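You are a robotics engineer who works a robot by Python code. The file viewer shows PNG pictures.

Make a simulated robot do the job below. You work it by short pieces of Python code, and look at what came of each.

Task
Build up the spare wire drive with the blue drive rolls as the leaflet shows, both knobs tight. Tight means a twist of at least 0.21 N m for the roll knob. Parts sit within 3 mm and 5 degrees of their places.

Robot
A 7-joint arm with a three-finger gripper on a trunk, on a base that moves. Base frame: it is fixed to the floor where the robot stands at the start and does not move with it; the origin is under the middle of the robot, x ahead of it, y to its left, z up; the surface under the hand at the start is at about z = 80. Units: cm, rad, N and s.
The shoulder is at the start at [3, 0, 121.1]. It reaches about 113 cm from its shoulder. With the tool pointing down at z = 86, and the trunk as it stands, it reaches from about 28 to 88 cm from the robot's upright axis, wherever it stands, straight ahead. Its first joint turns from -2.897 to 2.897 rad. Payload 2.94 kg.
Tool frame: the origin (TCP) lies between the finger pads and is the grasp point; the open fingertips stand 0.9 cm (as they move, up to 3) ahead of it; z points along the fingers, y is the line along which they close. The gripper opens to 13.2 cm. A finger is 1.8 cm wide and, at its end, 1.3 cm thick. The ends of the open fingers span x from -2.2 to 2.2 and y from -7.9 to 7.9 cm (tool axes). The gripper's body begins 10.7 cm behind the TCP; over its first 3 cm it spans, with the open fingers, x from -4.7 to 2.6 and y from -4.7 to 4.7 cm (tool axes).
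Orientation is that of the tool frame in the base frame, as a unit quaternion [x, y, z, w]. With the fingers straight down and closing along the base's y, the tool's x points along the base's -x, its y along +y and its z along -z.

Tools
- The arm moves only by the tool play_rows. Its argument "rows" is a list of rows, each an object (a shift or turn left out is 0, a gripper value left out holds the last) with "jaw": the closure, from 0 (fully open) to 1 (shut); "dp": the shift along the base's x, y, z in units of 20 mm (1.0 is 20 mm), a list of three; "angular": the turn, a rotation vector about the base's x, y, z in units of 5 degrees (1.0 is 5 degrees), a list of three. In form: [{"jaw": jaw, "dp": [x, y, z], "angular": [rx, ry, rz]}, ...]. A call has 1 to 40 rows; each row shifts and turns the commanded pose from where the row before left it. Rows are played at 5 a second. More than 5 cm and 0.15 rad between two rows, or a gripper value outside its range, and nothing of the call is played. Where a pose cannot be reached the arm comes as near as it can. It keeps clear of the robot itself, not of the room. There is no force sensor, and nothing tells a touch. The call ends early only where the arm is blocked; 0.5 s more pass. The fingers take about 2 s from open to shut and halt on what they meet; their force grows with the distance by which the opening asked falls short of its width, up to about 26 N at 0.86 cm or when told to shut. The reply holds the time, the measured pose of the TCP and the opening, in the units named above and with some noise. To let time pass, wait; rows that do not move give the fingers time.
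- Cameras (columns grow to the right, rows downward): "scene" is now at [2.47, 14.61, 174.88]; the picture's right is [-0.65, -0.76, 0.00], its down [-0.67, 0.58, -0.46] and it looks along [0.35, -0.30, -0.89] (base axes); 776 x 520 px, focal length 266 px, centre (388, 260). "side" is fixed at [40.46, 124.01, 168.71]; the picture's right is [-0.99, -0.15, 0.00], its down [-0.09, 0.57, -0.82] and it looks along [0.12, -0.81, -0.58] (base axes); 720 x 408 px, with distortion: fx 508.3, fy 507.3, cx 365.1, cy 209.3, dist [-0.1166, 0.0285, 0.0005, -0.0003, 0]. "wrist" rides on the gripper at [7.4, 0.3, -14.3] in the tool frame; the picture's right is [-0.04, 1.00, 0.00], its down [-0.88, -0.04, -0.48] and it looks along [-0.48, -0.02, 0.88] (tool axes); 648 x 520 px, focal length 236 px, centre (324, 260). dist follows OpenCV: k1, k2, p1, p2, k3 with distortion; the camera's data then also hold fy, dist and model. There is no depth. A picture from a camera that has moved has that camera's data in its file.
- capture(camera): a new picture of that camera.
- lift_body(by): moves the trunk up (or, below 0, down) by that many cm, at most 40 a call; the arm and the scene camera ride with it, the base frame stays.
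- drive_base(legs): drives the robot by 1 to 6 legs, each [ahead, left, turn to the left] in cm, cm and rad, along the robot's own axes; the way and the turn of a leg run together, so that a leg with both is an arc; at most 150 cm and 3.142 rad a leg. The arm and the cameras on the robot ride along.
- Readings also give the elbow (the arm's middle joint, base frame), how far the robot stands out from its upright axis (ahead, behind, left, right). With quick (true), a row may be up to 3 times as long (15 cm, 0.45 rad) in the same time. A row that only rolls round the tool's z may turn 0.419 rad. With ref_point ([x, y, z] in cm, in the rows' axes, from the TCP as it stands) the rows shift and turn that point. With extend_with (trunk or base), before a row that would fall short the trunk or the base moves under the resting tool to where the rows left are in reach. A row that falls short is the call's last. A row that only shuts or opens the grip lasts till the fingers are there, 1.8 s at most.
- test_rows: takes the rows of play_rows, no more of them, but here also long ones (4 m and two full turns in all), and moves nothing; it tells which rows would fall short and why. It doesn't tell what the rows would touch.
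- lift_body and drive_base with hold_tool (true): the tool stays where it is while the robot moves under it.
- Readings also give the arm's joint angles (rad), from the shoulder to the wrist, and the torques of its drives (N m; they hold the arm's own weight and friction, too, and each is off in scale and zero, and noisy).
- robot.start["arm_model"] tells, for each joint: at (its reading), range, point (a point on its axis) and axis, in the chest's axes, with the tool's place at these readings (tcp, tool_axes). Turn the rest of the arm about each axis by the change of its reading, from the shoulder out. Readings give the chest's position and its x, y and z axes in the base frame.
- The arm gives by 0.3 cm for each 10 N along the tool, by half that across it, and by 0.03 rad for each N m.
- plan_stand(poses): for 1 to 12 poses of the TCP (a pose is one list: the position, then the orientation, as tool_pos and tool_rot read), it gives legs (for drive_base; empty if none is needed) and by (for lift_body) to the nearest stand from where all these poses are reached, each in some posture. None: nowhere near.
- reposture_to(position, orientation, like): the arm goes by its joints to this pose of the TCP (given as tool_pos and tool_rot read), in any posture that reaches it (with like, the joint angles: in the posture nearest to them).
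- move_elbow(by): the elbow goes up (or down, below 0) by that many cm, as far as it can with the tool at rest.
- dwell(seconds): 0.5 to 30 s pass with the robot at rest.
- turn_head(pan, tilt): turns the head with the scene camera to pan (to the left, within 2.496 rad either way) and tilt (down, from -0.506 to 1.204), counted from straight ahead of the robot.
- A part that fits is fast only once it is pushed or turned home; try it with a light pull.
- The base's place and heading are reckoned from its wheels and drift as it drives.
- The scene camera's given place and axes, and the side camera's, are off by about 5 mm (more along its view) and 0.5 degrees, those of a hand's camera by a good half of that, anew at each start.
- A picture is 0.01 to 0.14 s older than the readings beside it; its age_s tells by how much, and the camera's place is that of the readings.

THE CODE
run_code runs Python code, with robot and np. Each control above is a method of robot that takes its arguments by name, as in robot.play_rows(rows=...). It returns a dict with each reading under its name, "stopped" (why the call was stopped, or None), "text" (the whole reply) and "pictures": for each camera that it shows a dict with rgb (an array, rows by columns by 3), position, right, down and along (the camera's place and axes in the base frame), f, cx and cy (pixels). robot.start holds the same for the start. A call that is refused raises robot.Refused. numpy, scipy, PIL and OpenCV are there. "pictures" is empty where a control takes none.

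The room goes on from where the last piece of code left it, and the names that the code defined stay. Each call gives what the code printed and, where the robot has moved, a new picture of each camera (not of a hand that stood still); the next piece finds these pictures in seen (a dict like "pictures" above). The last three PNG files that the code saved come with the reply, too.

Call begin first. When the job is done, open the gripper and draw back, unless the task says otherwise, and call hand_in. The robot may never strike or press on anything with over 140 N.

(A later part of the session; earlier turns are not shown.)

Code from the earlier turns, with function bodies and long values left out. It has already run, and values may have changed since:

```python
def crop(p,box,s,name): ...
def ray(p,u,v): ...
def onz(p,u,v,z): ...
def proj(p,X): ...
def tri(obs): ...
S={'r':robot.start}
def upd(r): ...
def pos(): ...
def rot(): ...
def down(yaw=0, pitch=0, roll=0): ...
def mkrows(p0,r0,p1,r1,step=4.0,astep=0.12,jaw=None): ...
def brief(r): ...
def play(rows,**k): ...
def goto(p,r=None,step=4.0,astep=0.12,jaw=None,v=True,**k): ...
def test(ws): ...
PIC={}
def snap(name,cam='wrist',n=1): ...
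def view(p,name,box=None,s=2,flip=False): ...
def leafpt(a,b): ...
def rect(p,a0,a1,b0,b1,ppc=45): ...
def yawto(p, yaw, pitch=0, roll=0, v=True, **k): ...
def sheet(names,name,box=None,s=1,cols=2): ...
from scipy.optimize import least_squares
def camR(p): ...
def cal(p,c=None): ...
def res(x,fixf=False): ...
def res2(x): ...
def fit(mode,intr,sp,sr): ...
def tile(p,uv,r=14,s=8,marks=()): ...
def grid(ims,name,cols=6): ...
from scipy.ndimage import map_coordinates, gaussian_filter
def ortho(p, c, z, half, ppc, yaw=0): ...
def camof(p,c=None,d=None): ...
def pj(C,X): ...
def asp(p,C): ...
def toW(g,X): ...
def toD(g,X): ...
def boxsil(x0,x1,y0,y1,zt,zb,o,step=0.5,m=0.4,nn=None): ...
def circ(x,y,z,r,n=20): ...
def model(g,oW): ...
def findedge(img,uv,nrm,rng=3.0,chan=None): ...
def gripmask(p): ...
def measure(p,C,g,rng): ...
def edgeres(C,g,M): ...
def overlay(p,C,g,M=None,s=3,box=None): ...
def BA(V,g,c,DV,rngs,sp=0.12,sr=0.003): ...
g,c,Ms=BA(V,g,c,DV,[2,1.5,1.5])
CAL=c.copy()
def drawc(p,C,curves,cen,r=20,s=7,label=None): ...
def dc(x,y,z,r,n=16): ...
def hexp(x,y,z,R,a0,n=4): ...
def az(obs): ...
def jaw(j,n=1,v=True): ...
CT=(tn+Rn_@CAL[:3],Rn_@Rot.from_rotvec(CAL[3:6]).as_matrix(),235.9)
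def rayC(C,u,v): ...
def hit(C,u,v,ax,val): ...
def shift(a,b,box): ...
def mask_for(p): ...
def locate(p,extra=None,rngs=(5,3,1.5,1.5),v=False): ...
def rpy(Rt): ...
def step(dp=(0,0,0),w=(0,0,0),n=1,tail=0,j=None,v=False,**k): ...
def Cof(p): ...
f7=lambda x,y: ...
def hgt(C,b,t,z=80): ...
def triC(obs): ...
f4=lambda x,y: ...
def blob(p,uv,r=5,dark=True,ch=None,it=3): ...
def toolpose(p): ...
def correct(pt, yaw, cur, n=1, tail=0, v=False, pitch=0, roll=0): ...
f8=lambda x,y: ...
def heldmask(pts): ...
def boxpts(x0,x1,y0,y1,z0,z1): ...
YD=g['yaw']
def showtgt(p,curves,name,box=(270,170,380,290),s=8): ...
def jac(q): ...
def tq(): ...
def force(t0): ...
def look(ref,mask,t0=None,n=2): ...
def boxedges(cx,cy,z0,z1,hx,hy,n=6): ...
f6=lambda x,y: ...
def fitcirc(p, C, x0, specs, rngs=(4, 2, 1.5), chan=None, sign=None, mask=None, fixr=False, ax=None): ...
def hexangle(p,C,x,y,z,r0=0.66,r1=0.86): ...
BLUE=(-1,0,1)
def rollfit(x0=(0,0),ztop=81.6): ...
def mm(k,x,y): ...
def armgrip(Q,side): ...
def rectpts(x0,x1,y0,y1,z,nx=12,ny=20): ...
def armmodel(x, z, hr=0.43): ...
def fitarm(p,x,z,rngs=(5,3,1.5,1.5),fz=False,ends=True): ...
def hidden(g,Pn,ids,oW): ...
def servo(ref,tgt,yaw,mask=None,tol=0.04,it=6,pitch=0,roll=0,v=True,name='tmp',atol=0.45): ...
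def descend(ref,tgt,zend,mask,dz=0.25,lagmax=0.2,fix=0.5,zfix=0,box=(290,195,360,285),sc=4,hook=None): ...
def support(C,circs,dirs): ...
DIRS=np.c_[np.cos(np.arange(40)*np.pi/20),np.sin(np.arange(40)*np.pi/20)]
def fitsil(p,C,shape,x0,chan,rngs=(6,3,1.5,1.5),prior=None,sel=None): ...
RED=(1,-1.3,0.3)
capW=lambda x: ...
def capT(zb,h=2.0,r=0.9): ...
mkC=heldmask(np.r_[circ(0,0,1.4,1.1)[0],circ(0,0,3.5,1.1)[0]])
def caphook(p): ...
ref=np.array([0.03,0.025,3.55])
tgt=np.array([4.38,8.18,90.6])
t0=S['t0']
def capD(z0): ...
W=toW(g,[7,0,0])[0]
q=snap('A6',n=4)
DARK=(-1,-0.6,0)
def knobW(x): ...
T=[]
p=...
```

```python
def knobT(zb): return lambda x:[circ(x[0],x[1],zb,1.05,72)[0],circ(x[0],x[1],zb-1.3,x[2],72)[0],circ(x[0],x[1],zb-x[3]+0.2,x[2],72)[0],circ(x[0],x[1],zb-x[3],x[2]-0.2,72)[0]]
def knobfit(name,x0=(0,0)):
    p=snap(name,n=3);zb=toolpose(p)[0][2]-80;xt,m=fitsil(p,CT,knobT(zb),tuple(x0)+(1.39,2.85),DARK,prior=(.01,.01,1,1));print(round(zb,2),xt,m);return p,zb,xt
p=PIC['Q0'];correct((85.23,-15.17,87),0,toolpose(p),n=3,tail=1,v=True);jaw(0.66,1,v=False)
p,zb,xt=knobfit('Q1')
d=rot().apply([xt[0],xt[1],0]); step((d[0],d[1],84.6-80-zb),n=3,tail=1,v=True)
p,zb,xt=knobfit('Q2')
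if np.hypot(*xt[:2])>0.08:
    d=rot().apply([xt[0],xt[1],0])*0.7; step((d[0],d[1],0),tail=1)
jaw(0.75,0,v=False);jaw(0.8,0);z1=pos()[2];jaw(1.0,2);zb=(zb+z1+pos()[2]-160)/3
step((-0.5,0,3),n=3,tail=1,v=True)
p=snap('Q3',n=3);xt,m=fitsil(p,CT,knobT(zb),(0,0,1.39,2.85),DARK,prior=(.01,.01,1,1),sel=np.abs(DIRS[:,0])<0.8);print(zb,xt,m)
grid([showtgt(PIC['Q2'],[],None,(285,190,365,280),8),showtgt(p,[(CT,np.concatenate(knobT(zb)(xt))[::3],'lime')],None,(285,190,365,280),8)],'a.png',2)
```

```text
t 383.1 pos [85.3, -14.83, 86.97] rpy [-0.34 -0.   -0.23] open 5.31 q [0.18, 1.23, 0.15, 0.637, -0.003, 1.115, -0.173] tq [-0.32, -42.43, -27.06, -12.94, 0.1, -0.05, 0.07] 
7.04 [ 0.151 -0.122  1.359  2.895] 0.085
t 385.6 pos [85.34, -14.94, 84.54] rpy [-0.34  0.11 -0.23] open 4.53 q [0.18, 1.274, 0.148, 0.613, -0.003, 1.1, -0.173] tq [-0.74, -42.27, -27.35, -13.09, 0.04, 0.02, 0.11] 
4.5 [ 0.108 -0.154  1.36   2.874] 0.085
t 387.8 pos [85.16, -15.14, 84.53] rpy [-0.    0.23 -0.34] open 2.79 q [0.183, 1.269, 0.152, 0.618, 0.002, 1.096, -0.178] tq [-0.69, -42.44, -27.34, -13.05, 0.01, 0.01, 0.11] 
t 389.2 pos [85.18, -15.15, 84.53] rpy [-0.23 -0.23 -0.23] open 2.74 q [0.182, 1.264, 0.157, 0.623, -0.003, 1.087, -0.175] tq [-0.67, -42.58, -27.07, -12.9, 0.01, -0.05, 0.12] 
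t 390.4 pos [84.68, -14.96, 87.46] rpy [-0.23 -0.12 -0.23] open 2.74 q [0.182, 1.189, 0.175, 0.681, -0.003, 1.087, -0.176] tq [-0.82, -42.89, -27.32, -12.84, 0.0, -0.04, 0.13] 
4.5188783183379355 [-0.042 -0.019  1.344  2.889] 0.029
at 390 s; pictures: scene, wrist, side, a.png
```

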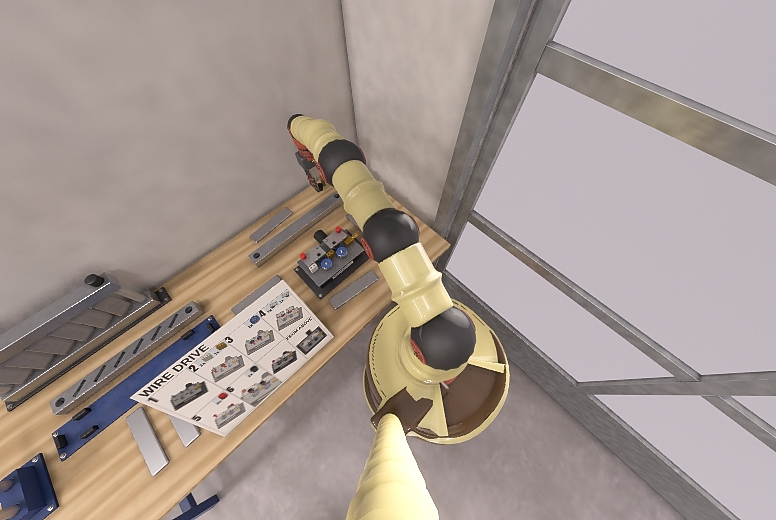

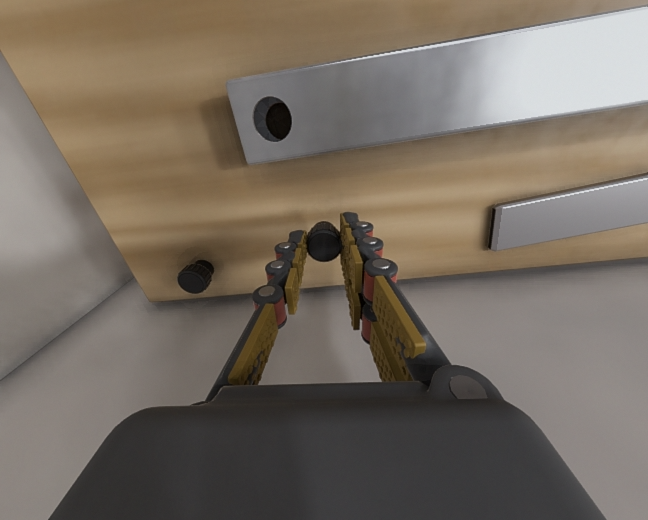

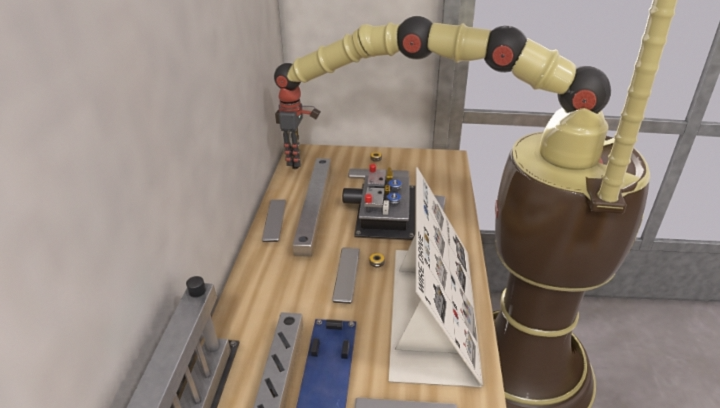

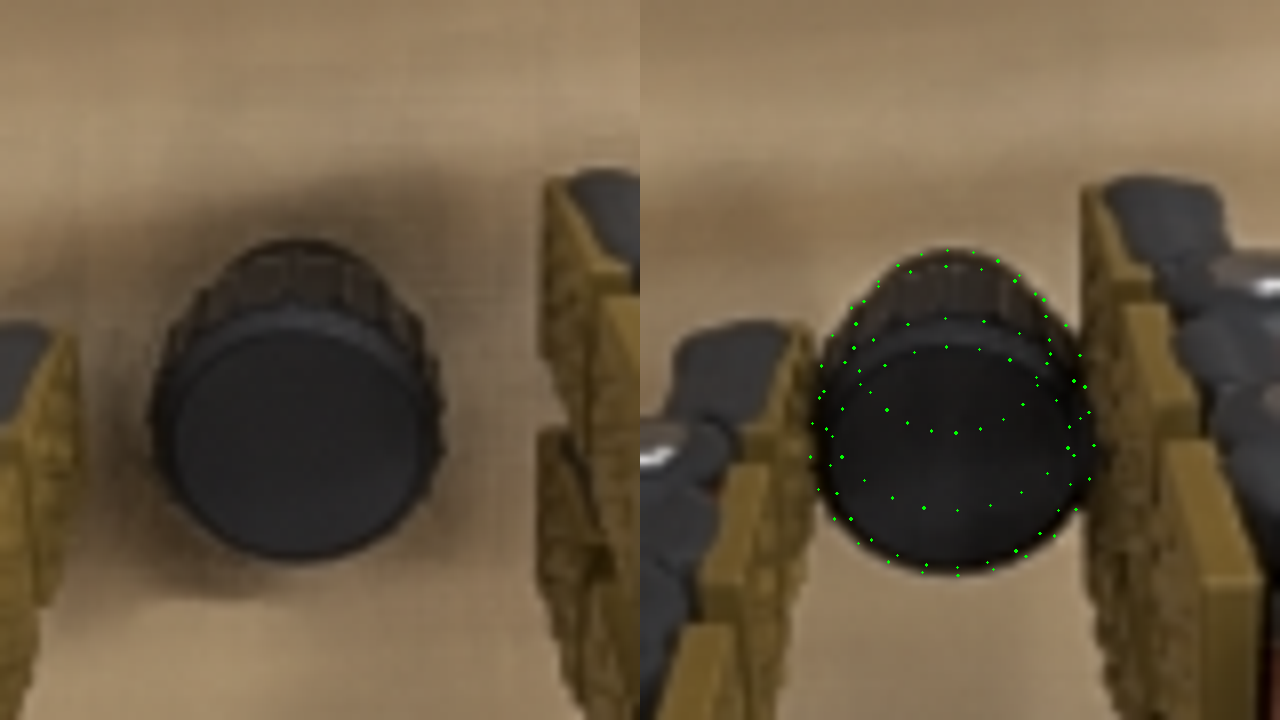

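```python
step((-3,0,10),n=4)
ref=np.array([-0.04,-0.02,4.52]);SH={'L':np.array([-2.585,3.63]),'R':np.array([-2.585,-3.56])};tgt=np.r_[SH['L'],91.5];W=toW(g,tgt)[0]
mkK=heldmask(np.r_[circ(0,0,1.6,1.5)[0],circ(0,0,4.6,1.2)[0]])
yawto((60,0,99),45);yawto((W[0],W[1],97.5),YD+90)
p=servo(ref,tgt,YD+90,mkK,tol=0.1,it=3)
def ring(p,which,C=None):
    C=p['C'] if C is None else C
    x,m=fitcirc(p,C,toW(g,np.r_[SH[which],0])[0],[(87.6,1.842,-1),(87.6,1.09,1)],chan=BLUE,rngs=(3,1.5,1.5),mask=p['mask'])
    return toD(g,[x[0],x[1],0])[0][:2],x[2:],round(m,3)
p=snap('Q4',n=4);locate(p,mkK,v=True);print(ring(p,'L'),ring(p,'R'))
for k in('A1','A3','A4','A6','K4','K9'):
    q=PIC[k];locate(q);print(k,ring(q,'L'),ring(q,'R') if k!='A1' else '')
showtgt(p,[(p['C'],dc(*SH['L'],z,r_,12),'lime') for z,r_ in((87.6,1.09),(88.7,.25))],'a.png',(280,170,370,270),9)
```

```text
t 394.8 pos [60.09, 0.21, 98.91] rpy [ 0.04  0.11 44.67] open 2.74 q [-0.002, 0.309, 0.527, 1.587, 0.002, 0.717, -0.78] tq [-0.63, -26.86, -22.49, -9.93, 0.07, -0.04, 0.09] 
t 397.5 pos [50.07, 4.33, 97.32] rpy [ 0.08  0.08 93.81] open 2.74 q [-0.091, 0.131, 0.618, 1.824, -0.002, 0.569, -1.546] tq [-0.55, -20.95, -20.36, -8.89, 0.04, 0.0, 0.09] 
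 err [ 0.095 -0.053  1.636] ang [-0.063  0.149  0.11 ] n 153
 err [-0.132 -0.134 -0.231] ang [-0.128  0.089  0.127] n 160
 err [ 0.095 -0.018 -0.021] ang [-0.158  0.184  0.129] n 160
loc n 160 med 0.19 d [ 0.051 -0.065  0.079] [-0.084  0.012 -0.122]
(array([-2.526,  3.708]), array([1.84, 1.1 ]), 0.029) (array([-2.536, -3.503]), array([1.842, 1.098]), 0.022)
A1 (array([-2.562,  3.604]), array([1.82 , 1.096]), 0.017) 
A3 (array([-2.535,  3.62 ]), array([1.839, 1.087]), 0.022) (array([-2.552, -3.546]), array([1.833, 1.086]), 0.026)
A4 (array([-2.599,  3.622]), array([1.818, 1.104]), 0.035) (array([-2.6  , -3.545]), array([1.835, 1.093]), 0.017)
A6 (array([-2.56,  3.62]), array([1.823, 1.102]), 0.029) (array([-2.55 , -3.549]), array([1.829, 1.093]), 0.022)
K4 (array([-2.606,  3.619]), array([1.819, 1.106]), 0.028) (array([-2.608, -3.552]), array([1.834, 1.091]), 0.02)
K9 (array([-2.506,  3.614]), array([1.84 , 1.094]), 0.031) (array([-2.524, -3.548]), array([1.833, 1.088]), 0.037)
at 399 s; pictures: scene, wrist, side, a.png
```

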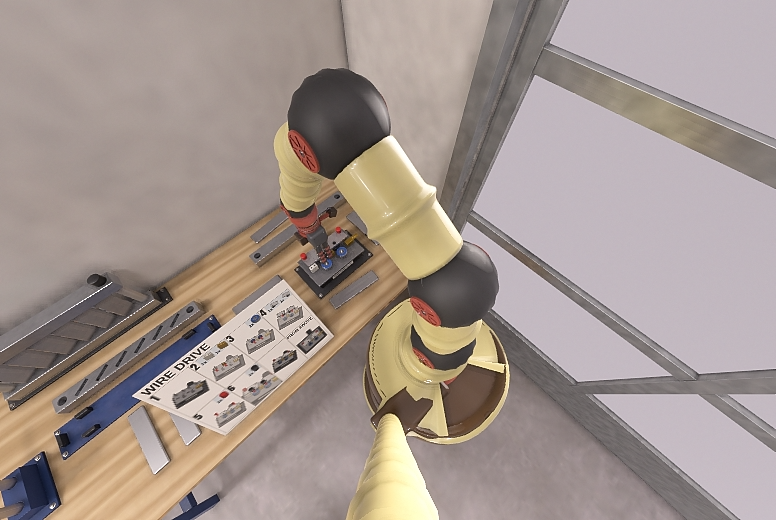

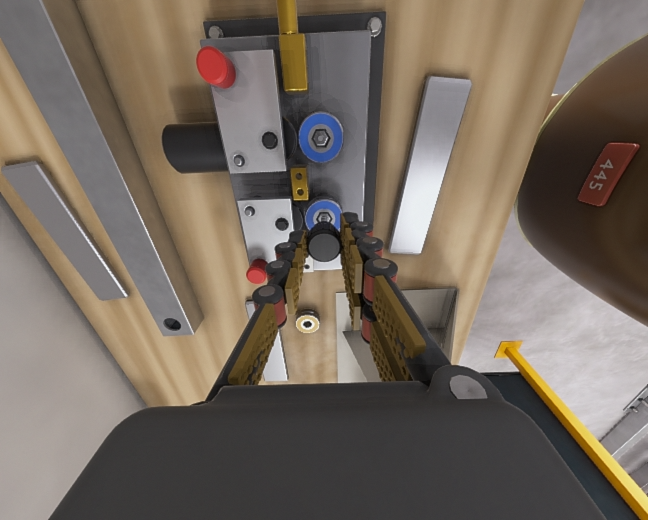

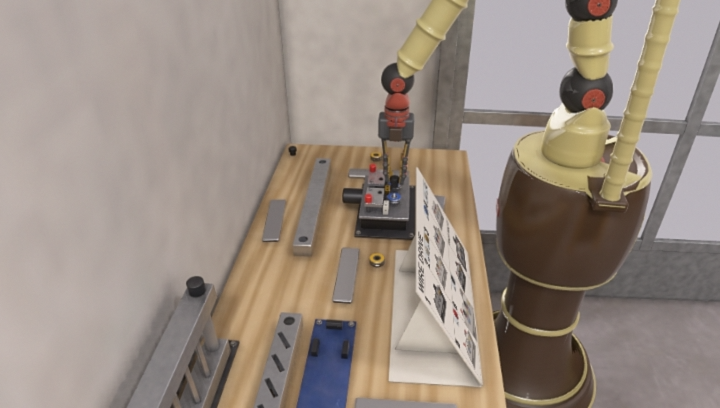

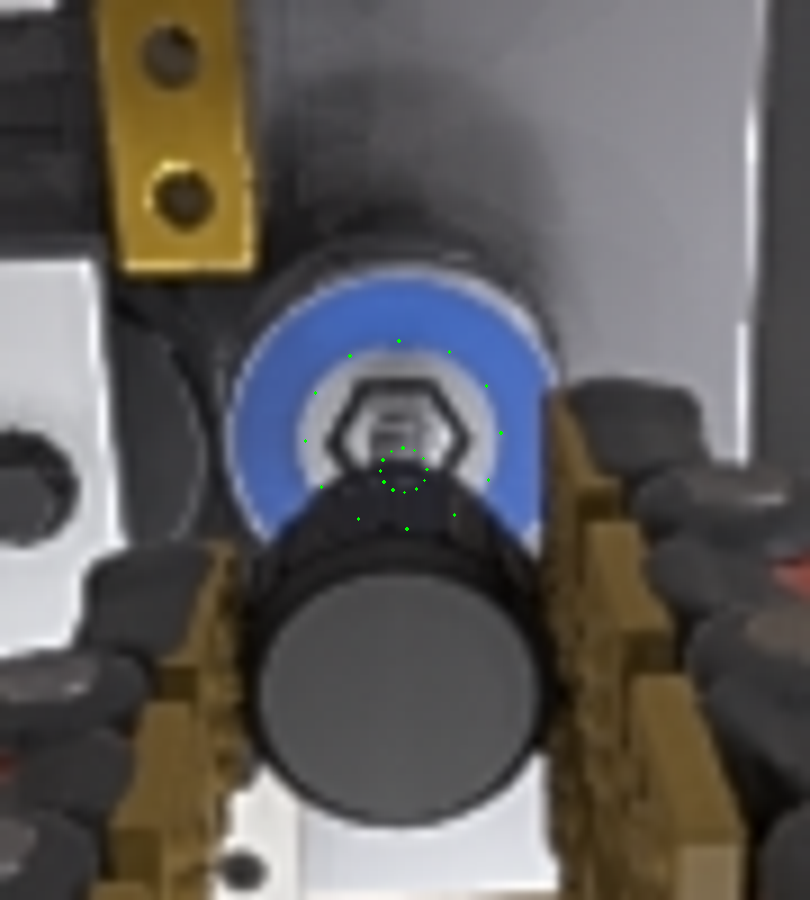

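```python
SH={'L':np.array([-2.56,3.62]),'R':np.array([-2.56,-3.55])}
def ringpts():
    L=[circ(*SH[w],87.6,r_,36) for w in 'LR' for r_ in(1.835,1.095)]
    return np.concatenate([l[0] for l in L]),np.concatenate([l[1] for l in L]),np.repeat([-1,1,-1,1],36)
def locate(p,extra=None,rngs=(5,3,1.5,1.5),v=False):
    m=mask_for(p)
    if extra is not None: m=m|extra
    p['mask']=m;d=np.zeros(6);Pn,T,sg=ringpts();PW=toW(g,Pn);PW2=toW(g,Pn+.01*T);bl=(p['rgb'].astype(np.float32)@np.array(BLUE,np.float32))[...,None]
    for rng in rngs:
        C=camof(p,CAL,d);M=measure(p,C,g,rng)
        uv=pj(C,PW);tg=pj(C,PW2)-uv;tg/=np.linalg.norm(tg,axis=1)[:,None];nr=np.c_[tg[:,1],-tg[:,0]]
        cc=np.repeat(uv.reshape(4,36,2).mean(1),36,0);nr*=(np.sign(((uv-cc)*nr).sum(1))*-sg)[:,None]   # points away from the blue
        ins=(uv[:,0]>5)&(uv[:,0]<643)&(uv[:,1]>5)&(uv[:,1]<515);uc=np.clip(uv,0,[647,519]).astype(int)
        off,mx=findedge(bl,uv,nr,rng,-1);Q=uv+nr*off[:,None];ok=ins&(m[uc[:,1],uc[:,0]]==0)&(mx>12)
        Qo=Q+nr*2.0;lum=map_coordinates(p['rgb'].astype(np.float32).mean(2),[Qo[:,1]-.5,Qo[:,0]-.5],order=1);ok&=(sg<0)|(lum>70)
        def f(d):
            C=camof(p,CAL,d);return np.r_[0.6*edgeres(C,g,M),2.0*((pj(C,PW[ok])-Q[ok])*nr[ok]).sum(1),d[:3]/0.12*0.5,d[3:]/0.002*0.5]
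        r=least_squares(f,d,loss='cauchy',f_scale=0.5 if rng<3 else 1.5,x_scale='jac');d=r.x
    C=camof(p,CAL,d);p['C']=C;p['M']=M
    Rt=C[1]@CT[1].T;p['Tt']=(C[0]-Rt@CT[0],Rt)
    if v: print('loc n',len(M[0]),ok.sum(),'med',round(float(np.median(np.abs(r.fun[:-6]))),2),'d',d[:3],np.degrees(d[3:]))
    return p['Tt']
for k in('Q4','A3','A4','K9'):
    q=PIC[k];locate(q,mkK if k=='Q4' else None,v=True);print(k,ring(q,'L'),ring(q,'R'))
tgt=np.r_[SH['L'],89.3]
p=servo(ref,tgt,YD+90,mkK,tol=0.04,it=7)
p,zc=descend(ref,tgt,87.4,mkK,dz=0.15,lagmax=0.16,zfix=88.85,box=(285,190,365,280),sc=3.6)
```

```text
loc n 161 104 med 0.1 d [ 0.015 -0.126 -0.017] [-0.002 -0.054 -0.066]
Q4 (array([-2.555,  3.629]), array([1.832, 1.096]), 0.031) (array([-2.559, -3.551]), array([1.834, 1.093]), 0.022)
loc n 195 144 med 0.12 d [-0.015  0.052 -0.036] [0.314 0.023 0.061]
A3 (array([-2.556,  3.622]), array([1.84 , 1.088]), 0.025) (array([-2.563, -3.55 ]), array([1.835, 1.087]), 0.022)
loc n 177 144 med 0.1 d [-0.052  0.098  0.07 ] [0.034 0.103 0.068]
A4 (array([-2.561,  3.621]), array([1.82 , 1.105]), 0.033) (array([-2.562, -3.552]), array([1.836, 1.094]), 0.016)
loc n 186 144 med 0.12 d [ 0.097 -0.063  0.156] [ 0.401 -0.001 -0.083]
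K9 (array([-2.556,  3.62 ]), array([1.84 , 1.093]), 0.032) (array([-2.561, -3.55 ]), array([1.834, 1.089]), 0.033)
 err [ 0.038 -0.061  2.084] ang [-0.067  0.116  0.173] n 161
 err [-0.046 -0.034 -0.003] ang [-0.096  0.237  0.123] n 146
 err [ 0.033 -0.024 -0.069] ang [-0.088  0.24   0.114] n 145
 err [ 0.085 -0.009  0.069] ang [-0.078  0.162  0.128] n 146
 err [-0.105  0.017 -0.065] ang [-0.125  0.258  0.12 ] n 145
 err [-0.085  0.019 -0.052] ang [-0.119  0.262  0.11 ] n 145
 err [ 0.089 -0.035  0.031] ang [-0.088  0.219  0.119] n 146
cmd 89.18 z 89.16 lag -0.02 xy [0.015 0.06 ] rpy [ 0.276  0.062 93.761] F [-0.2 -0.5 -0.4] open 2.74 
cmd 89.03 z 89.02 lag -0.01 xy [0.032 0.012] rpy [ 0.266  0.082 93.753] F [-0.2 -0.4 -0.1] open 2.74 
cmd 88.88 z 88.83 lag -0.05 xy [ 0.018 -0.044] rpy [ 0.273  0.098 93.764] F [-0.1 -0.4 -0.2] open 2.74 
cmd 88.73 z 88.64 lag -0.09 xy [ 0.039 -0.08 ] rpy [ 0.246  0.078 93.774] F [ 0.2 -0.4 -1.1] open 2.74 
cmd 88.58 z 88.56 lag -0.02 xy [ 0.044 -0.049] rpy [ 0.293  0.166 93.767] F [-0.2 -1.7 -0.5] open 2.74 
cmd 88.43 z 88.37 lag -0.06 xy [ 0.028 -0.087] rpy [ 0.302  0.057 93.816] F [ 0.1  0.1 -0.6] open 2.74 
cmd 88.28 z 88.22 lag -0.06 xy [ 0.024 -0.058] rpy [ 0.294  0.121 93.763] F [ 0.6 -1.7 -0.4] open 2.74 
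cmd 88.13 z 88.12 lag -0.01 xy [ 0.021 -0.107] rpy [ 0.224  0.041 93.88 ] F [ 0.9 -1.   0.7] open 2.74 
cmd 87.98 z 88.11 lag 0.13 xy [ 0.022 -0.108] rpy [ 0.242  0.085 93.833] F [ 0.8 -3.   3.4] open 2.74 
cmd 87.83 z 88.12 lag 0.28 xy [ 0.022 -0.109] rpy [ 0.251  0.085 93.823] F [-0.2 -3.1  8.3] open 2.74
at 409 s; pictures: scene, wrist, side, d.png
```

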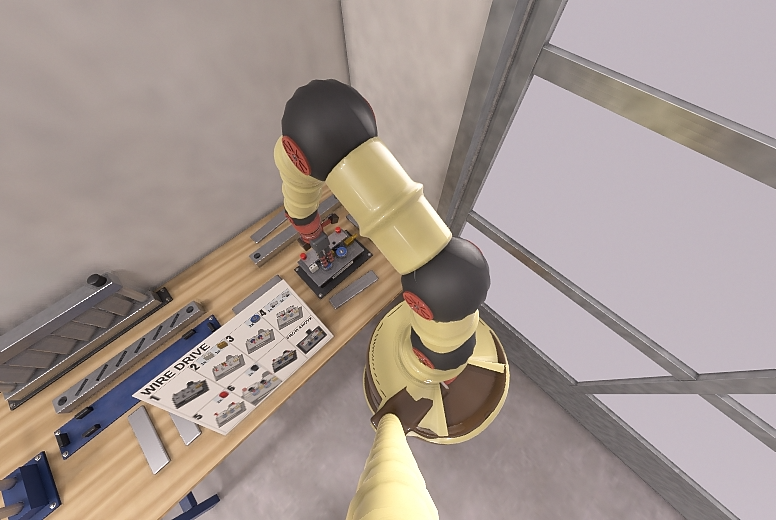

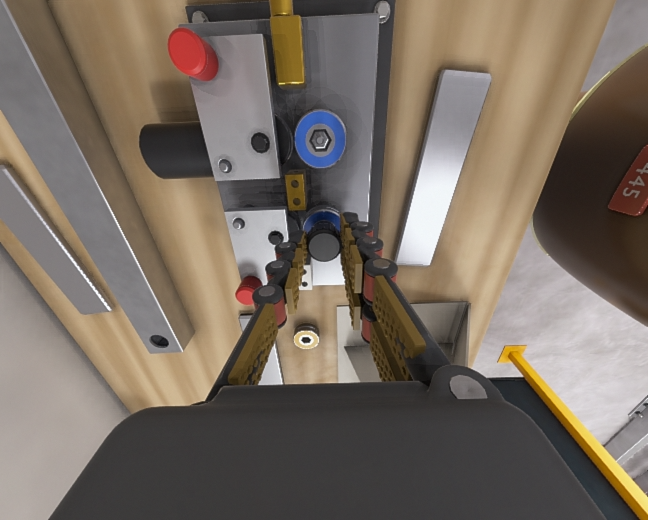

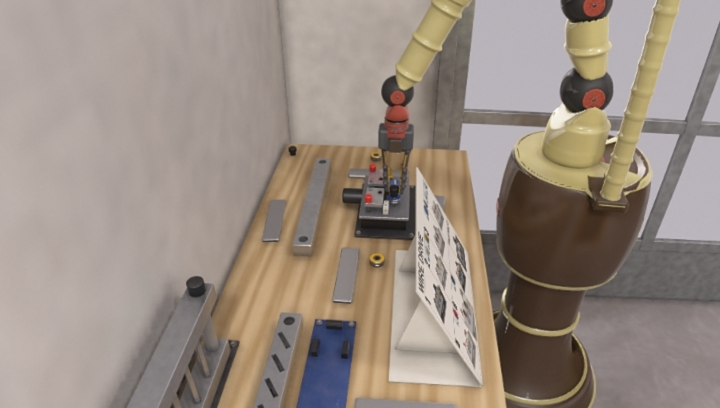

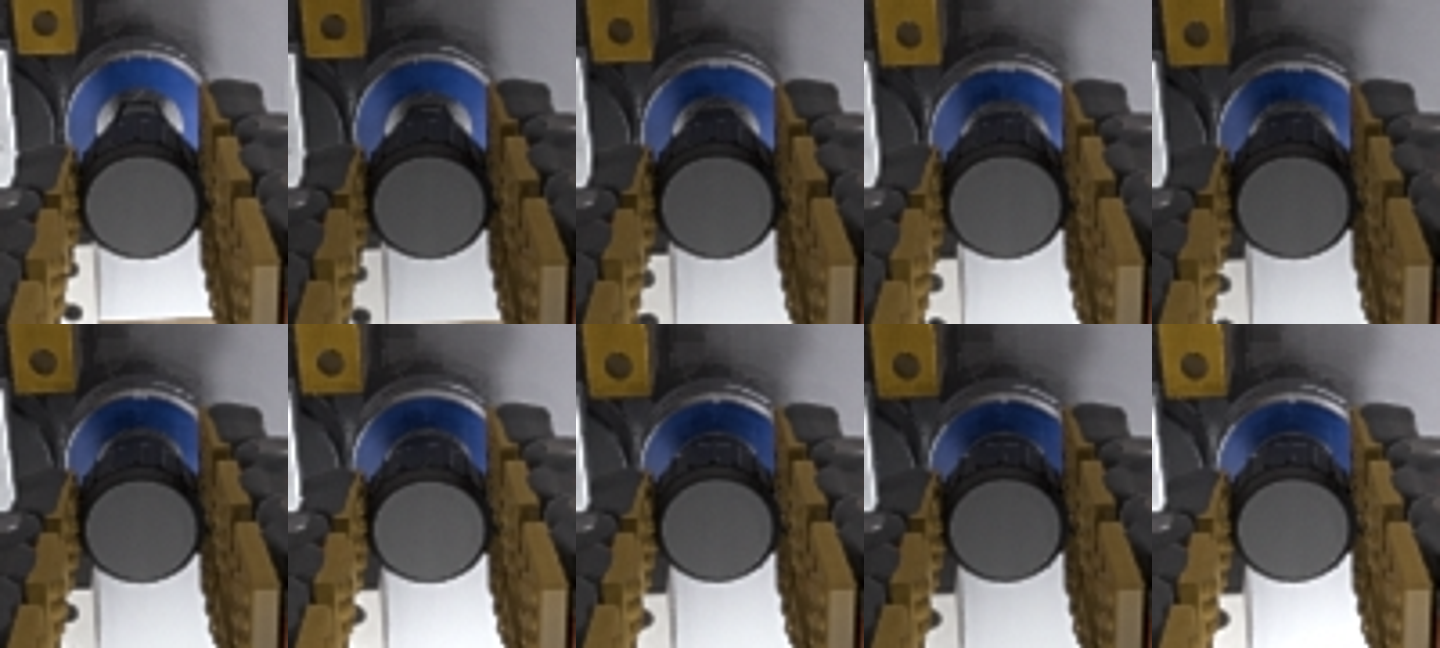

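```python
def t7(n=6):
    v=[]
    for i in range(n): v.append(upd(robot.dwell(seconds=0.5))['joint torques'])
    v=np.array(v);return v.mean(0),v[:,6].std()
def yawnow(): return rpy(rot().as_matrix())[2]
def turn(deg,dz=0,dxy=(0,0),per=7.0,tail=1,rp=None):
    n=int(np.ceil(abs(deg)/per)) or 1
    rp=rot().apply(ref if rp is None else rp)
    r=step((dxy[0],dxy[1],dz),(0,0,deg),n,tail,ref_point=rp.tolist());S['yaw']+=deg;return r
def kstate(which,t0=None,n=1,mask=None,pr=True):
    p=snap('tmp',n=n);o,Rt=locate(p,mkK if mask is None else mask);x=toD(g,o+Rt@ref)[0];ax=(toW(g,np.r_[SH[which],x[2]])[0]-o)@Rt
    if pr: print('yaw %.1f z %.3f'%(rpy(Rt)[2],x[2]),'xy',x[:2]-SH[which],'axis in tool',ax[:2],'tilt',rpy(Rt)[:2],'readz %.2f'%(pos()[2]-ref[2]),'F',None if t0 is None else force(t0).round(1),'t7',tq()[6],'open',S['r']['opening'])
    return p,x
t0=S['t0'];step((0,0.03,0.1),tail=1);m,sd_=t7();print(m,sd_);kstate('L',t0)
for i in range(5):
    turn(-20);kstate('L',t0)
```

```text
[ -2.103 -19.558 -17.485  -6.367   0.368  -0.212   0.118] 0.02114762923408254
yaw 93.8 z 88.118 xy [ 0.022 -0.111] axis in tool [-0.151  0.002] tilt [0.247 0.092] readz 88.07 F [-0.5 -3.7  6.9] t7 0.09 open 2.74
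yaw 74.0 z 88.135 xy [ 0.003 -0.106] axis in tool [-0.139  0.018] tilt [0.079 0.017] readz 88.07 F [-1.  -2.7  7. ] t7 0.25 open 2.74
yaw 54.0 z 88.131 xy [-0.02  -0.092] axis in tool [-0.124  0.023] tilt [0.112 0.278] readz 88.26 F [-1.1 -6.4  4.2] t7 0.08 open 2.74
yaw 34.0 z 88.139 xy [-0.042 -0.08 ] axis in tool [-0.117  0.028] tilt [0.106 0.286] readz 88.26 F [-2.9 -3.1  5.1] t7 0.17 open 2.74
yaw 14.0 z 88.151 xy [-0.049 -0.048] axis in tool [-0.097  0.019] tilt [-0.091  0.026] readz 88.16 F [-1.2 -2.5  6.7] t7 0.13 open 2.74
yaw -6.1 z 88.153 xy [-0.052 -0.02 ] axis in tool [-0.087  0.008] tilt [0.071 0.216] readz 88.15 F [-2.7 -1.8  7.2] t7 0.08 open 2.74
at 417 s; pictures: scene, wrist, side
```

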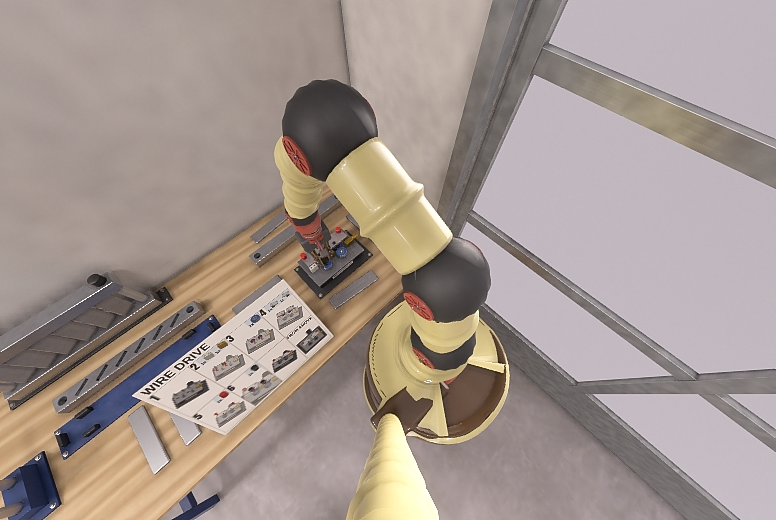

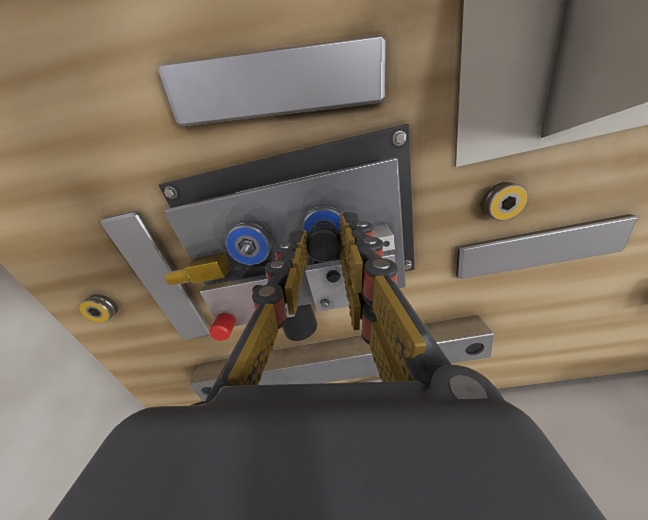

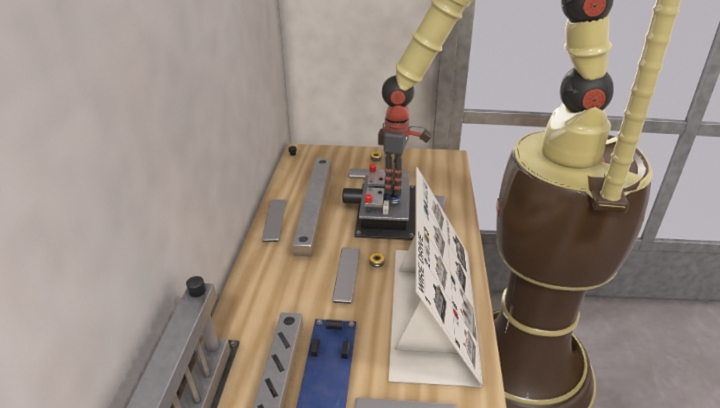

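```python
ref=np.array([-0.08,0.0,4.52])
for i in range(7):
    turn(-21);kstate('L',t0)
    if abs(tq()[6]-0.12)>0.2: break
print(S['r']['joint angles'])
```

```text
yaw -26.9 z 88.149 xy [ 0.008 -0.009] axis in tool [-0.068  0.004] tilt [0.169 0.545] readz 88.14 F [-3.   0.6  4.5] t7 0.06 open 2.74
yaw -48.2 z 88.134 xy [0.035 0.019] axis in tool [-0.073 -0.04 ] tilt [-0.139  0.594] readz 88.18 F [-3.3  0.6  4.7] t7 0.1 open 2.74
yaw -69.0 z 88.158 xy [0.043 0.011] axis in tool [-0.078 -0.044] tilt [-0.102  0.168] readz 88.17 F [-2.  -1.7  4.6] t7 0.03 open 2.74
yaw -90.2 z 88.149 xy [0.043 0.003] axis in tool [-0.086 -0.043] tilt [-0.274  0.205] readz 88.15 F [-3.2  1.1  5.6] t7 0.19 open 2.74
yaw -111.0 z 88.097 xy [ 0.031 -0.019] axis in tool [-0.076 -0.036] tilt [-0.203 -0.062] readz 88.14 F [-2.8  1.   5. ] t7 0.15 open 2.74
yaw -132.3 z 88.046 xy [ 0.01  -0.018] axis in tool [-0.074 -0.021] tilt [-0.264  0.214] readz 88.13 F [-1.8 -1.1  2. ] t7 0.11 open 2.74
yaw -152.9 z 88.061 xy [ 0.02  -0.045] axis in tool [-0.08  -0.049] tilt [-0.364 -0.174] readz 88.07 F [-3.2  1.6  4.6] t7 0.16 open 2.74
[-0.093, 0.213, 0.67, 1.785, 0.003, 0.475, 2.761]
at 423 s; pictures: scene, wrist, side
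```

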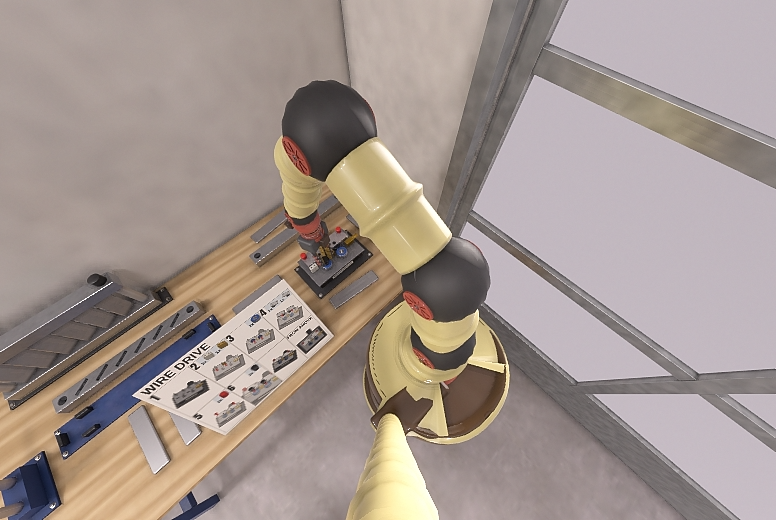

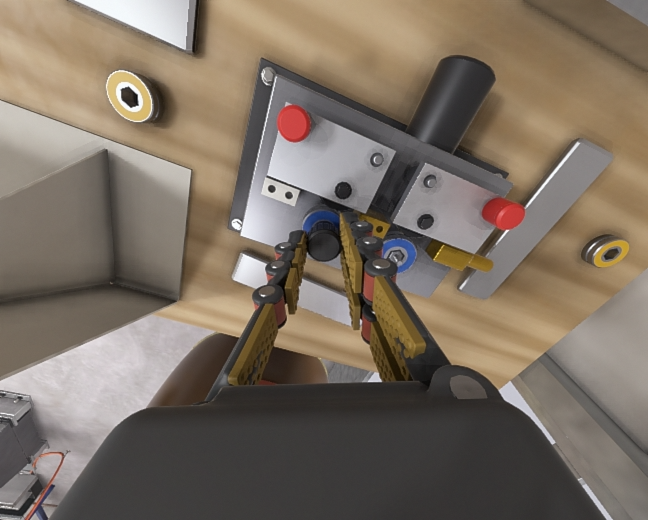

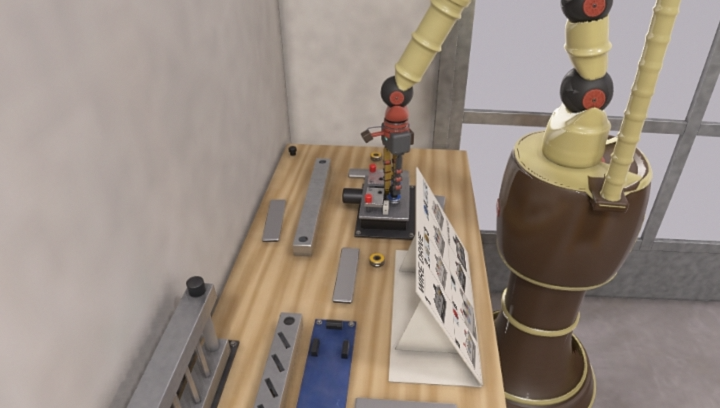

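```python
for dz in(0.15,0.15,0.12):
    step((0,0,dz),tail=2);kstate('L',t0,n=2)
```

```text
yaw -153.1 z 88.064 xy [ 0.021 -0.045] axis in tool [-0.082 -0.05 ] tilt [-0.371 -0.225] readz 88.07 F [-2.6  1.5  0.3] t7 0.16 open 2.74
yaw -153.1 z 88.055 xy [ 0.021 -0.047] axis in tool [-0.081 -0.052] tilt [-0.399 -0.162] readz 88.07 F [-2.3  1.9 -3. ] t7 0.11 open 2.74
yaw -153.1 z 88.054 xy [ 0.022 -0.048] axis in tool [-0.081 -0.052] tilt [-0.345 -0.153] readz 88.07 F [-1.8  1.9 -6.2] t7 0.06 open 2.74
at 425 s; pictures: scene, wrist, side
```

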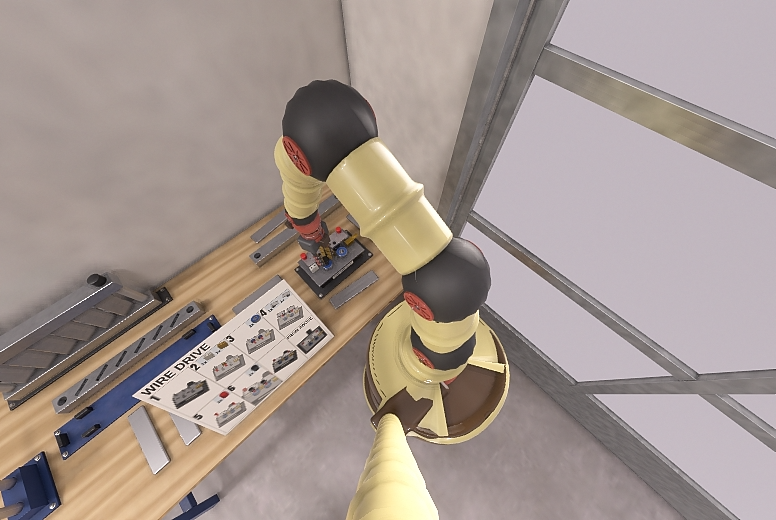

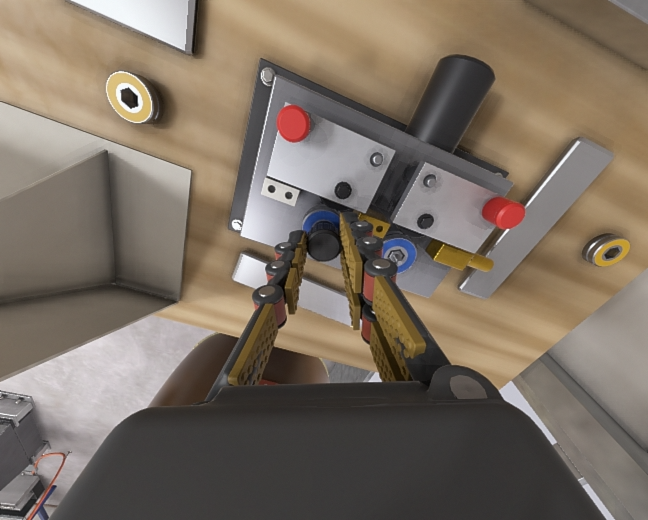

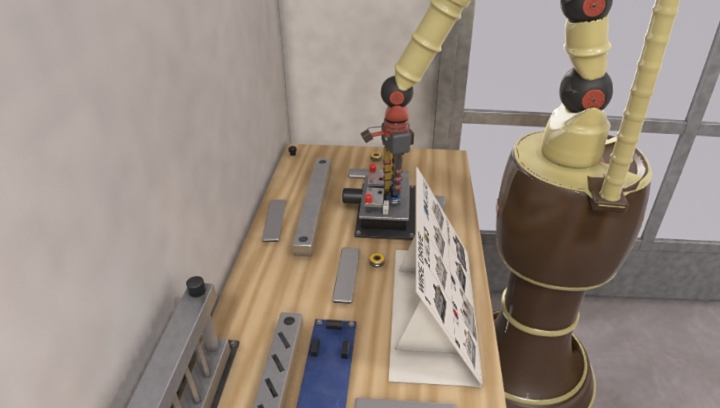

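```python
def rewind(to):
    d=to-S['yaw'];n=int(np.ceil(abs(d)/15))
    r=play([{'angular':[0,0,d/n/5]} for _ in range(n)]+[{}]) if abs(d)/n<8.5 else None
    if r is None:
        # pure roll about the tool's own z
        ax=-rot().apply([0,0,1]);r=play([{'angular':(ax*d/n/5).tolist()} for _ in range(n)]+[{}])
    S['yaw']=to;return r
def centre(which,ztcp,yaw,it=5,v=False):
    p=servo(np.array([-0.04,-0.02,4.52]),np.r_[SH[which],ztcp-4.52],yaw,mkK,tol=0.05,it=it,v=v);return p
S['yaw']=-153
step((0,0,-0.24),tail=1);jaw(0.69,1)
r=rewind(160);brief(r)
p=centre('L',92.55,160,v=True)
def knobtop(p):
    # knob outline in the tool frame -> height of its foot
    o,Rt=p['Tt'];return o
view(p,'a.png',(270,180,380,290),7)
```

```text
t 427.1 pos [50.29, 4.64, 92.59] rpy [   0.03   -0.36 -153.29] open 4.13 q [-0.094, 0.211, 0.67, 1.787, 0.0, 0.475, 2.768] tq [-0.46, -22.83, -20.17, -7.41, 0.07, -0.09, 0.08] 
t 431.7 pos [50.29, 4.56, 92.72] rpy [  0.56   0.1  159.96] open 4.13 q [-0.098, 0.211, 0.667, 1.789, -0.017, 0.473, -2.679] tq [-1.07, -22.9, -20.13, -7.31, -0.1, -0.09, 0.11] 
 err [ 0.14  -0.092  0.058] ang [-0.445  0.265 -0.015] n 129
 err [ 0.031  0.022 -0.012] ang [-0.448  0.25  -0.327] n 127
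at 432 s; pictures: scene, wrist, side, a.png
```

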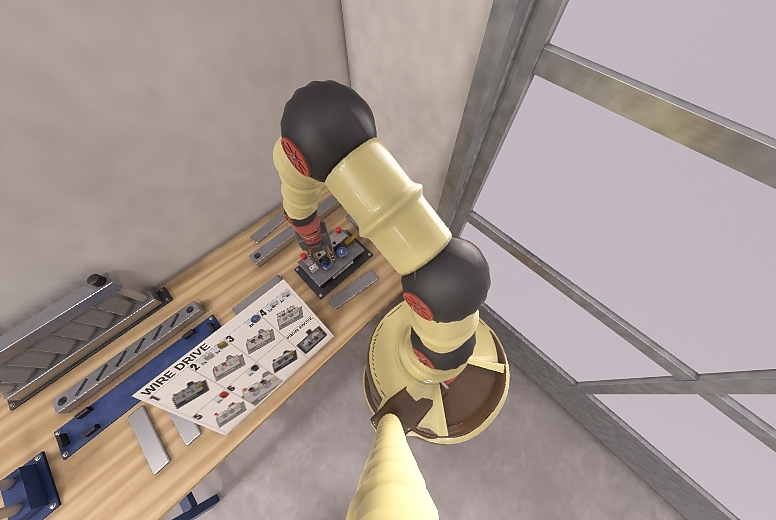

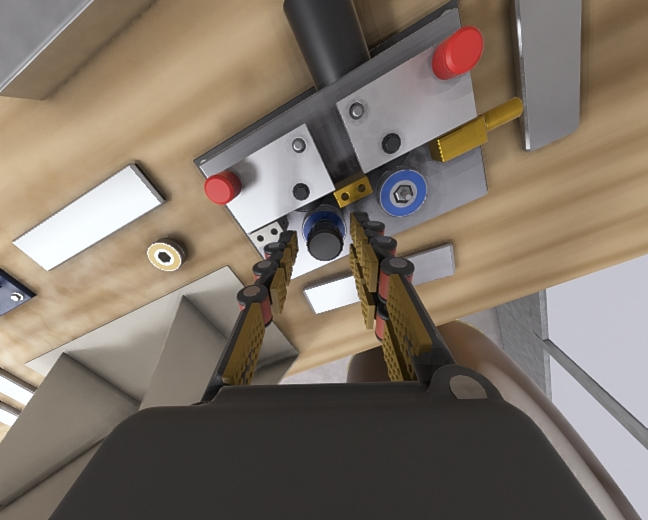

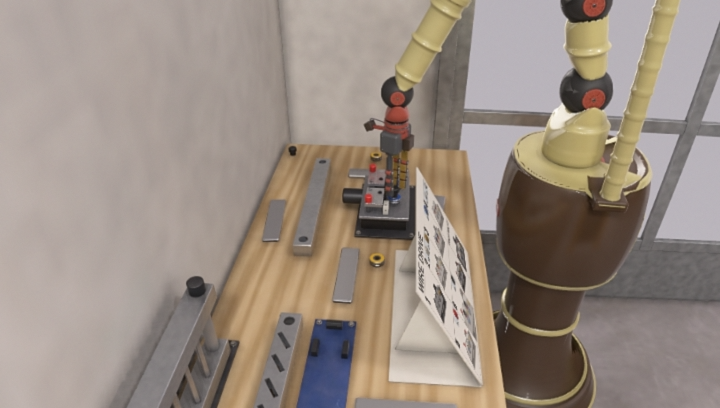

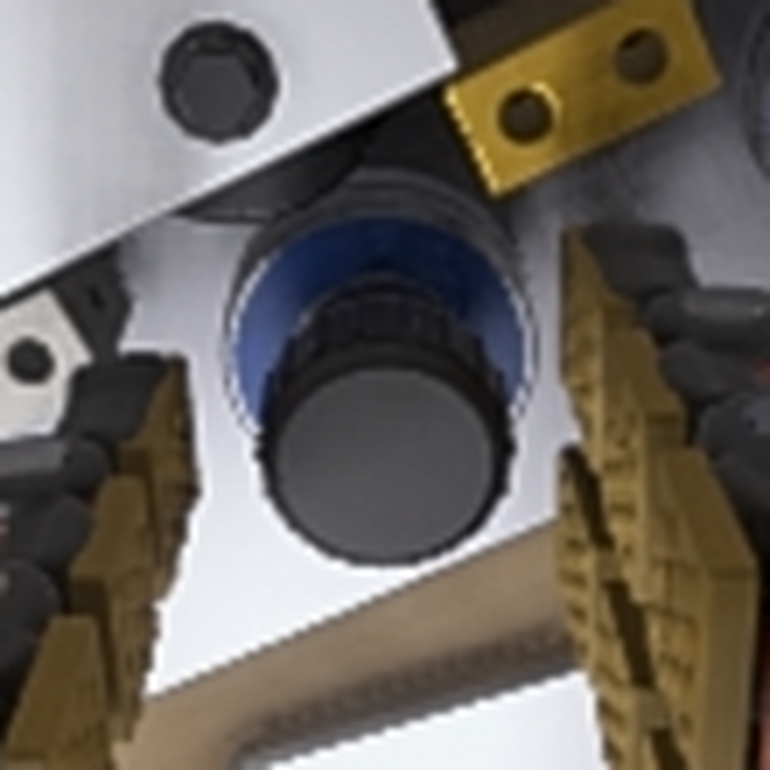

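```python
def ktop(p,which):
    C=p['C'];W=toW(g,np.r_[SH[which],0])[0];best=None
    im=p['rgb'].astype(np.float32).mean(2)[...,None];x=np.array([90.7,1.2])
    for rng in(3,1.5,1.5):
        Pn,T=circ(W[0],W[1],x[0],x[1],36);uv=pj(C,Pn);nr=uv-uv.mean(0);nr/=np.linalg.norm(nr,axis=1)[:,None]
        off,mx=findedge(im,uv,nr,rng,-1);Q=uv+nr*off[:,None];ok=mx>2
        r=least_squares(lambda y:((pj(C,circ(W[0],W[1],y[0],y[1],36)[0])-Q)*nr).sum(1)[ok],x,loss='cauchy',f_scale=0.4);x=r.x
    return x
print('top',ktop(p,'L'))
ref=np.array([-0.04,-0.01,4.52])
def stroke(which,yend=-160,da=21,thr=0.17,base=0.12,dzt=-0.08):
    t0=S['t0']
    while S['yaw']>yend+1:
        d=min(da,S['yaw']-yend);r=turn(-d,dz=dzt*d/320);p,x=kstate(which,t0)
        if r['stopped']: return 'stopped'
        if tq()[6]-base>thr:
            m,s_=t7(4);print('  torque',round(m[6]-base,3))
            if m[6]-base>thr*0.85: return 'torque'
    print('top',ktop(p,which));return 'end'
S['t0']=t7(4)[0];print(S['t0'])
jaw(0.822,2);print(stroke('L'))
```

```text
top [90.624  1.124]
[ -0.77  -22.505 -20.17   -7.525  -0.03   -0.01    0.11 ]
t 435.9 pos [50.22, 4.44, 92.49] rpy [  0.58  -0.01 159.61] open 2.71 q [-0.099, 0.213, 0.668, 1.789, -0.021, 0.473, -2.669] tq [-1.45, -22.72, -20.63, -8.07, 0.16, -0.19, 0.16] 
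yaw 138.9 z 87.965 xy [ 0.001 -0.065] axis in tool [-0.086 -0.055] tilt [ 0.739 -0.174] readz 87.96 F [-1.4 -1.2 -1. ] t7 0.1 open 2.71
yaw 117.9 z 87.965 xy [-0.005 -0.047] axis in tool [-0.08  -0.034] tilt [ 0.493 -0.195] readz 87.96 F [-1.2 -1.2 -4.5] t7 0.12 open 2.71
yaw 96.5 z 87.978 xy [ 0.01  -0.032] axis in tool [-0.073 -0.001] tilt [ 0.64  -0.016] readz 87.97 F [-1.8 -1.6 -1.8] t7 0.16 open 2.71
yaw 75.9 z 87.968 xy [ 0.011 -0.025] axis in tool [-0.06   0.008] tilt [0.531 0.293] readz 87.97 F [-0.7 -2.3 -2.2] t7 -0.09 open 2.71
yaw 54.7 z 87.977 xy [ 0.024 -0.023] axis in tool [-0.042  0.023] tilt [0.43  0.327] readz 87.96 F [-0.2 -2.2 -1.7] t7 0.08 open 2.71
yaw 33.5 z 87.997 xy [ 0.03  -0.019] axis in tool [-0.023  0.021] tilt [0.501 0.098] readz 88.07 F [-1.4 -1.3 -4.7] t7 0.16 open 2.71
yaw 12.6 z 88.015 xy [ 0.028 -0.016] axis in tool [-0.015  0.011] tilt [0.496 0.41 ] readz 88.07 F [-2.2 -1.2 -4.2] t7 0.14 open 2.71
yaw -8.5 z 88.026 xy [ 0.029 -0.017] axis in tool [-0.008  0.   ] tilt [0.31  0.679] readz 88.07 F [-2.1 -1.5 -1.9] t7 0.09 open 2.68
yaw -29.3 z 88.000 xy [ 0.055 -0.037] axis in tool [ 0.026 -0.009] tilt [0.199 0.56 ] readz 88.06 F [-1.5 -3.2 -1.2] t7 0.05 open 2.68
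yaw -50.3 z 88.032 xy [ 0.063 -0.019] axis in tool [ 0.012 -0.05 ] tilt [-0.048  0.466] readz 88.06 F [-2.8 -1.3 -1.2] t7 0.14 open 2.68
yaw -71.3 z 88.033 xy [ 0.056 -0.042] axis in tool [ 0.015 -0.053] tilt [0.171 0.272] readz 88.05 F [-2.9 -0.5 -1.5] t7 0.2 open 2.68
yaw -92.2 z 88.028 xy [ 0.032 -0.047] axis in tool [ 0.003 -0.047] tilt [-0.007  0.273] readz 88.04 F [-3.1 -1.8 -0.8] t7 0.1 open 2.68
yaw -112.9 z 87.973 xy [ 0.013 -0.067] axis in tool [ 0.014 -0.051] tilt [-0.021  0.278] readz 88.04 F [-2.6 -1.8 -3.6] t7 0.04 open 2.68
yaw -134.3 z 87.936 xy [-0.026 -0.065] axis in tool [ 0.023 -0.041] tilt [0.061 0.054] readz 87.97 F [-3.9  1.5 -3.4] t7 0.11 open 2.68
yaw -155.2 z 87.976 xy [-0.014 -0.068] axis in tool [-0.003 -0.068] tilt [ 0.08  -0.027] readz 87.98 F [-4.1  2.7 -3. ] t7 0.23 open 2.68
yaw -160.1 z 87.993 xy [-0.012 -0.069] axis in tool [-0.009 -0.072] tilt [-0.014 -0.26 ] readz 87.98 F [-3.2  1.4 -4. ] t7 0.09 open 2.68
top [90.354  1.237]
end
at 451 s; pictures: scene, wrist, side
```

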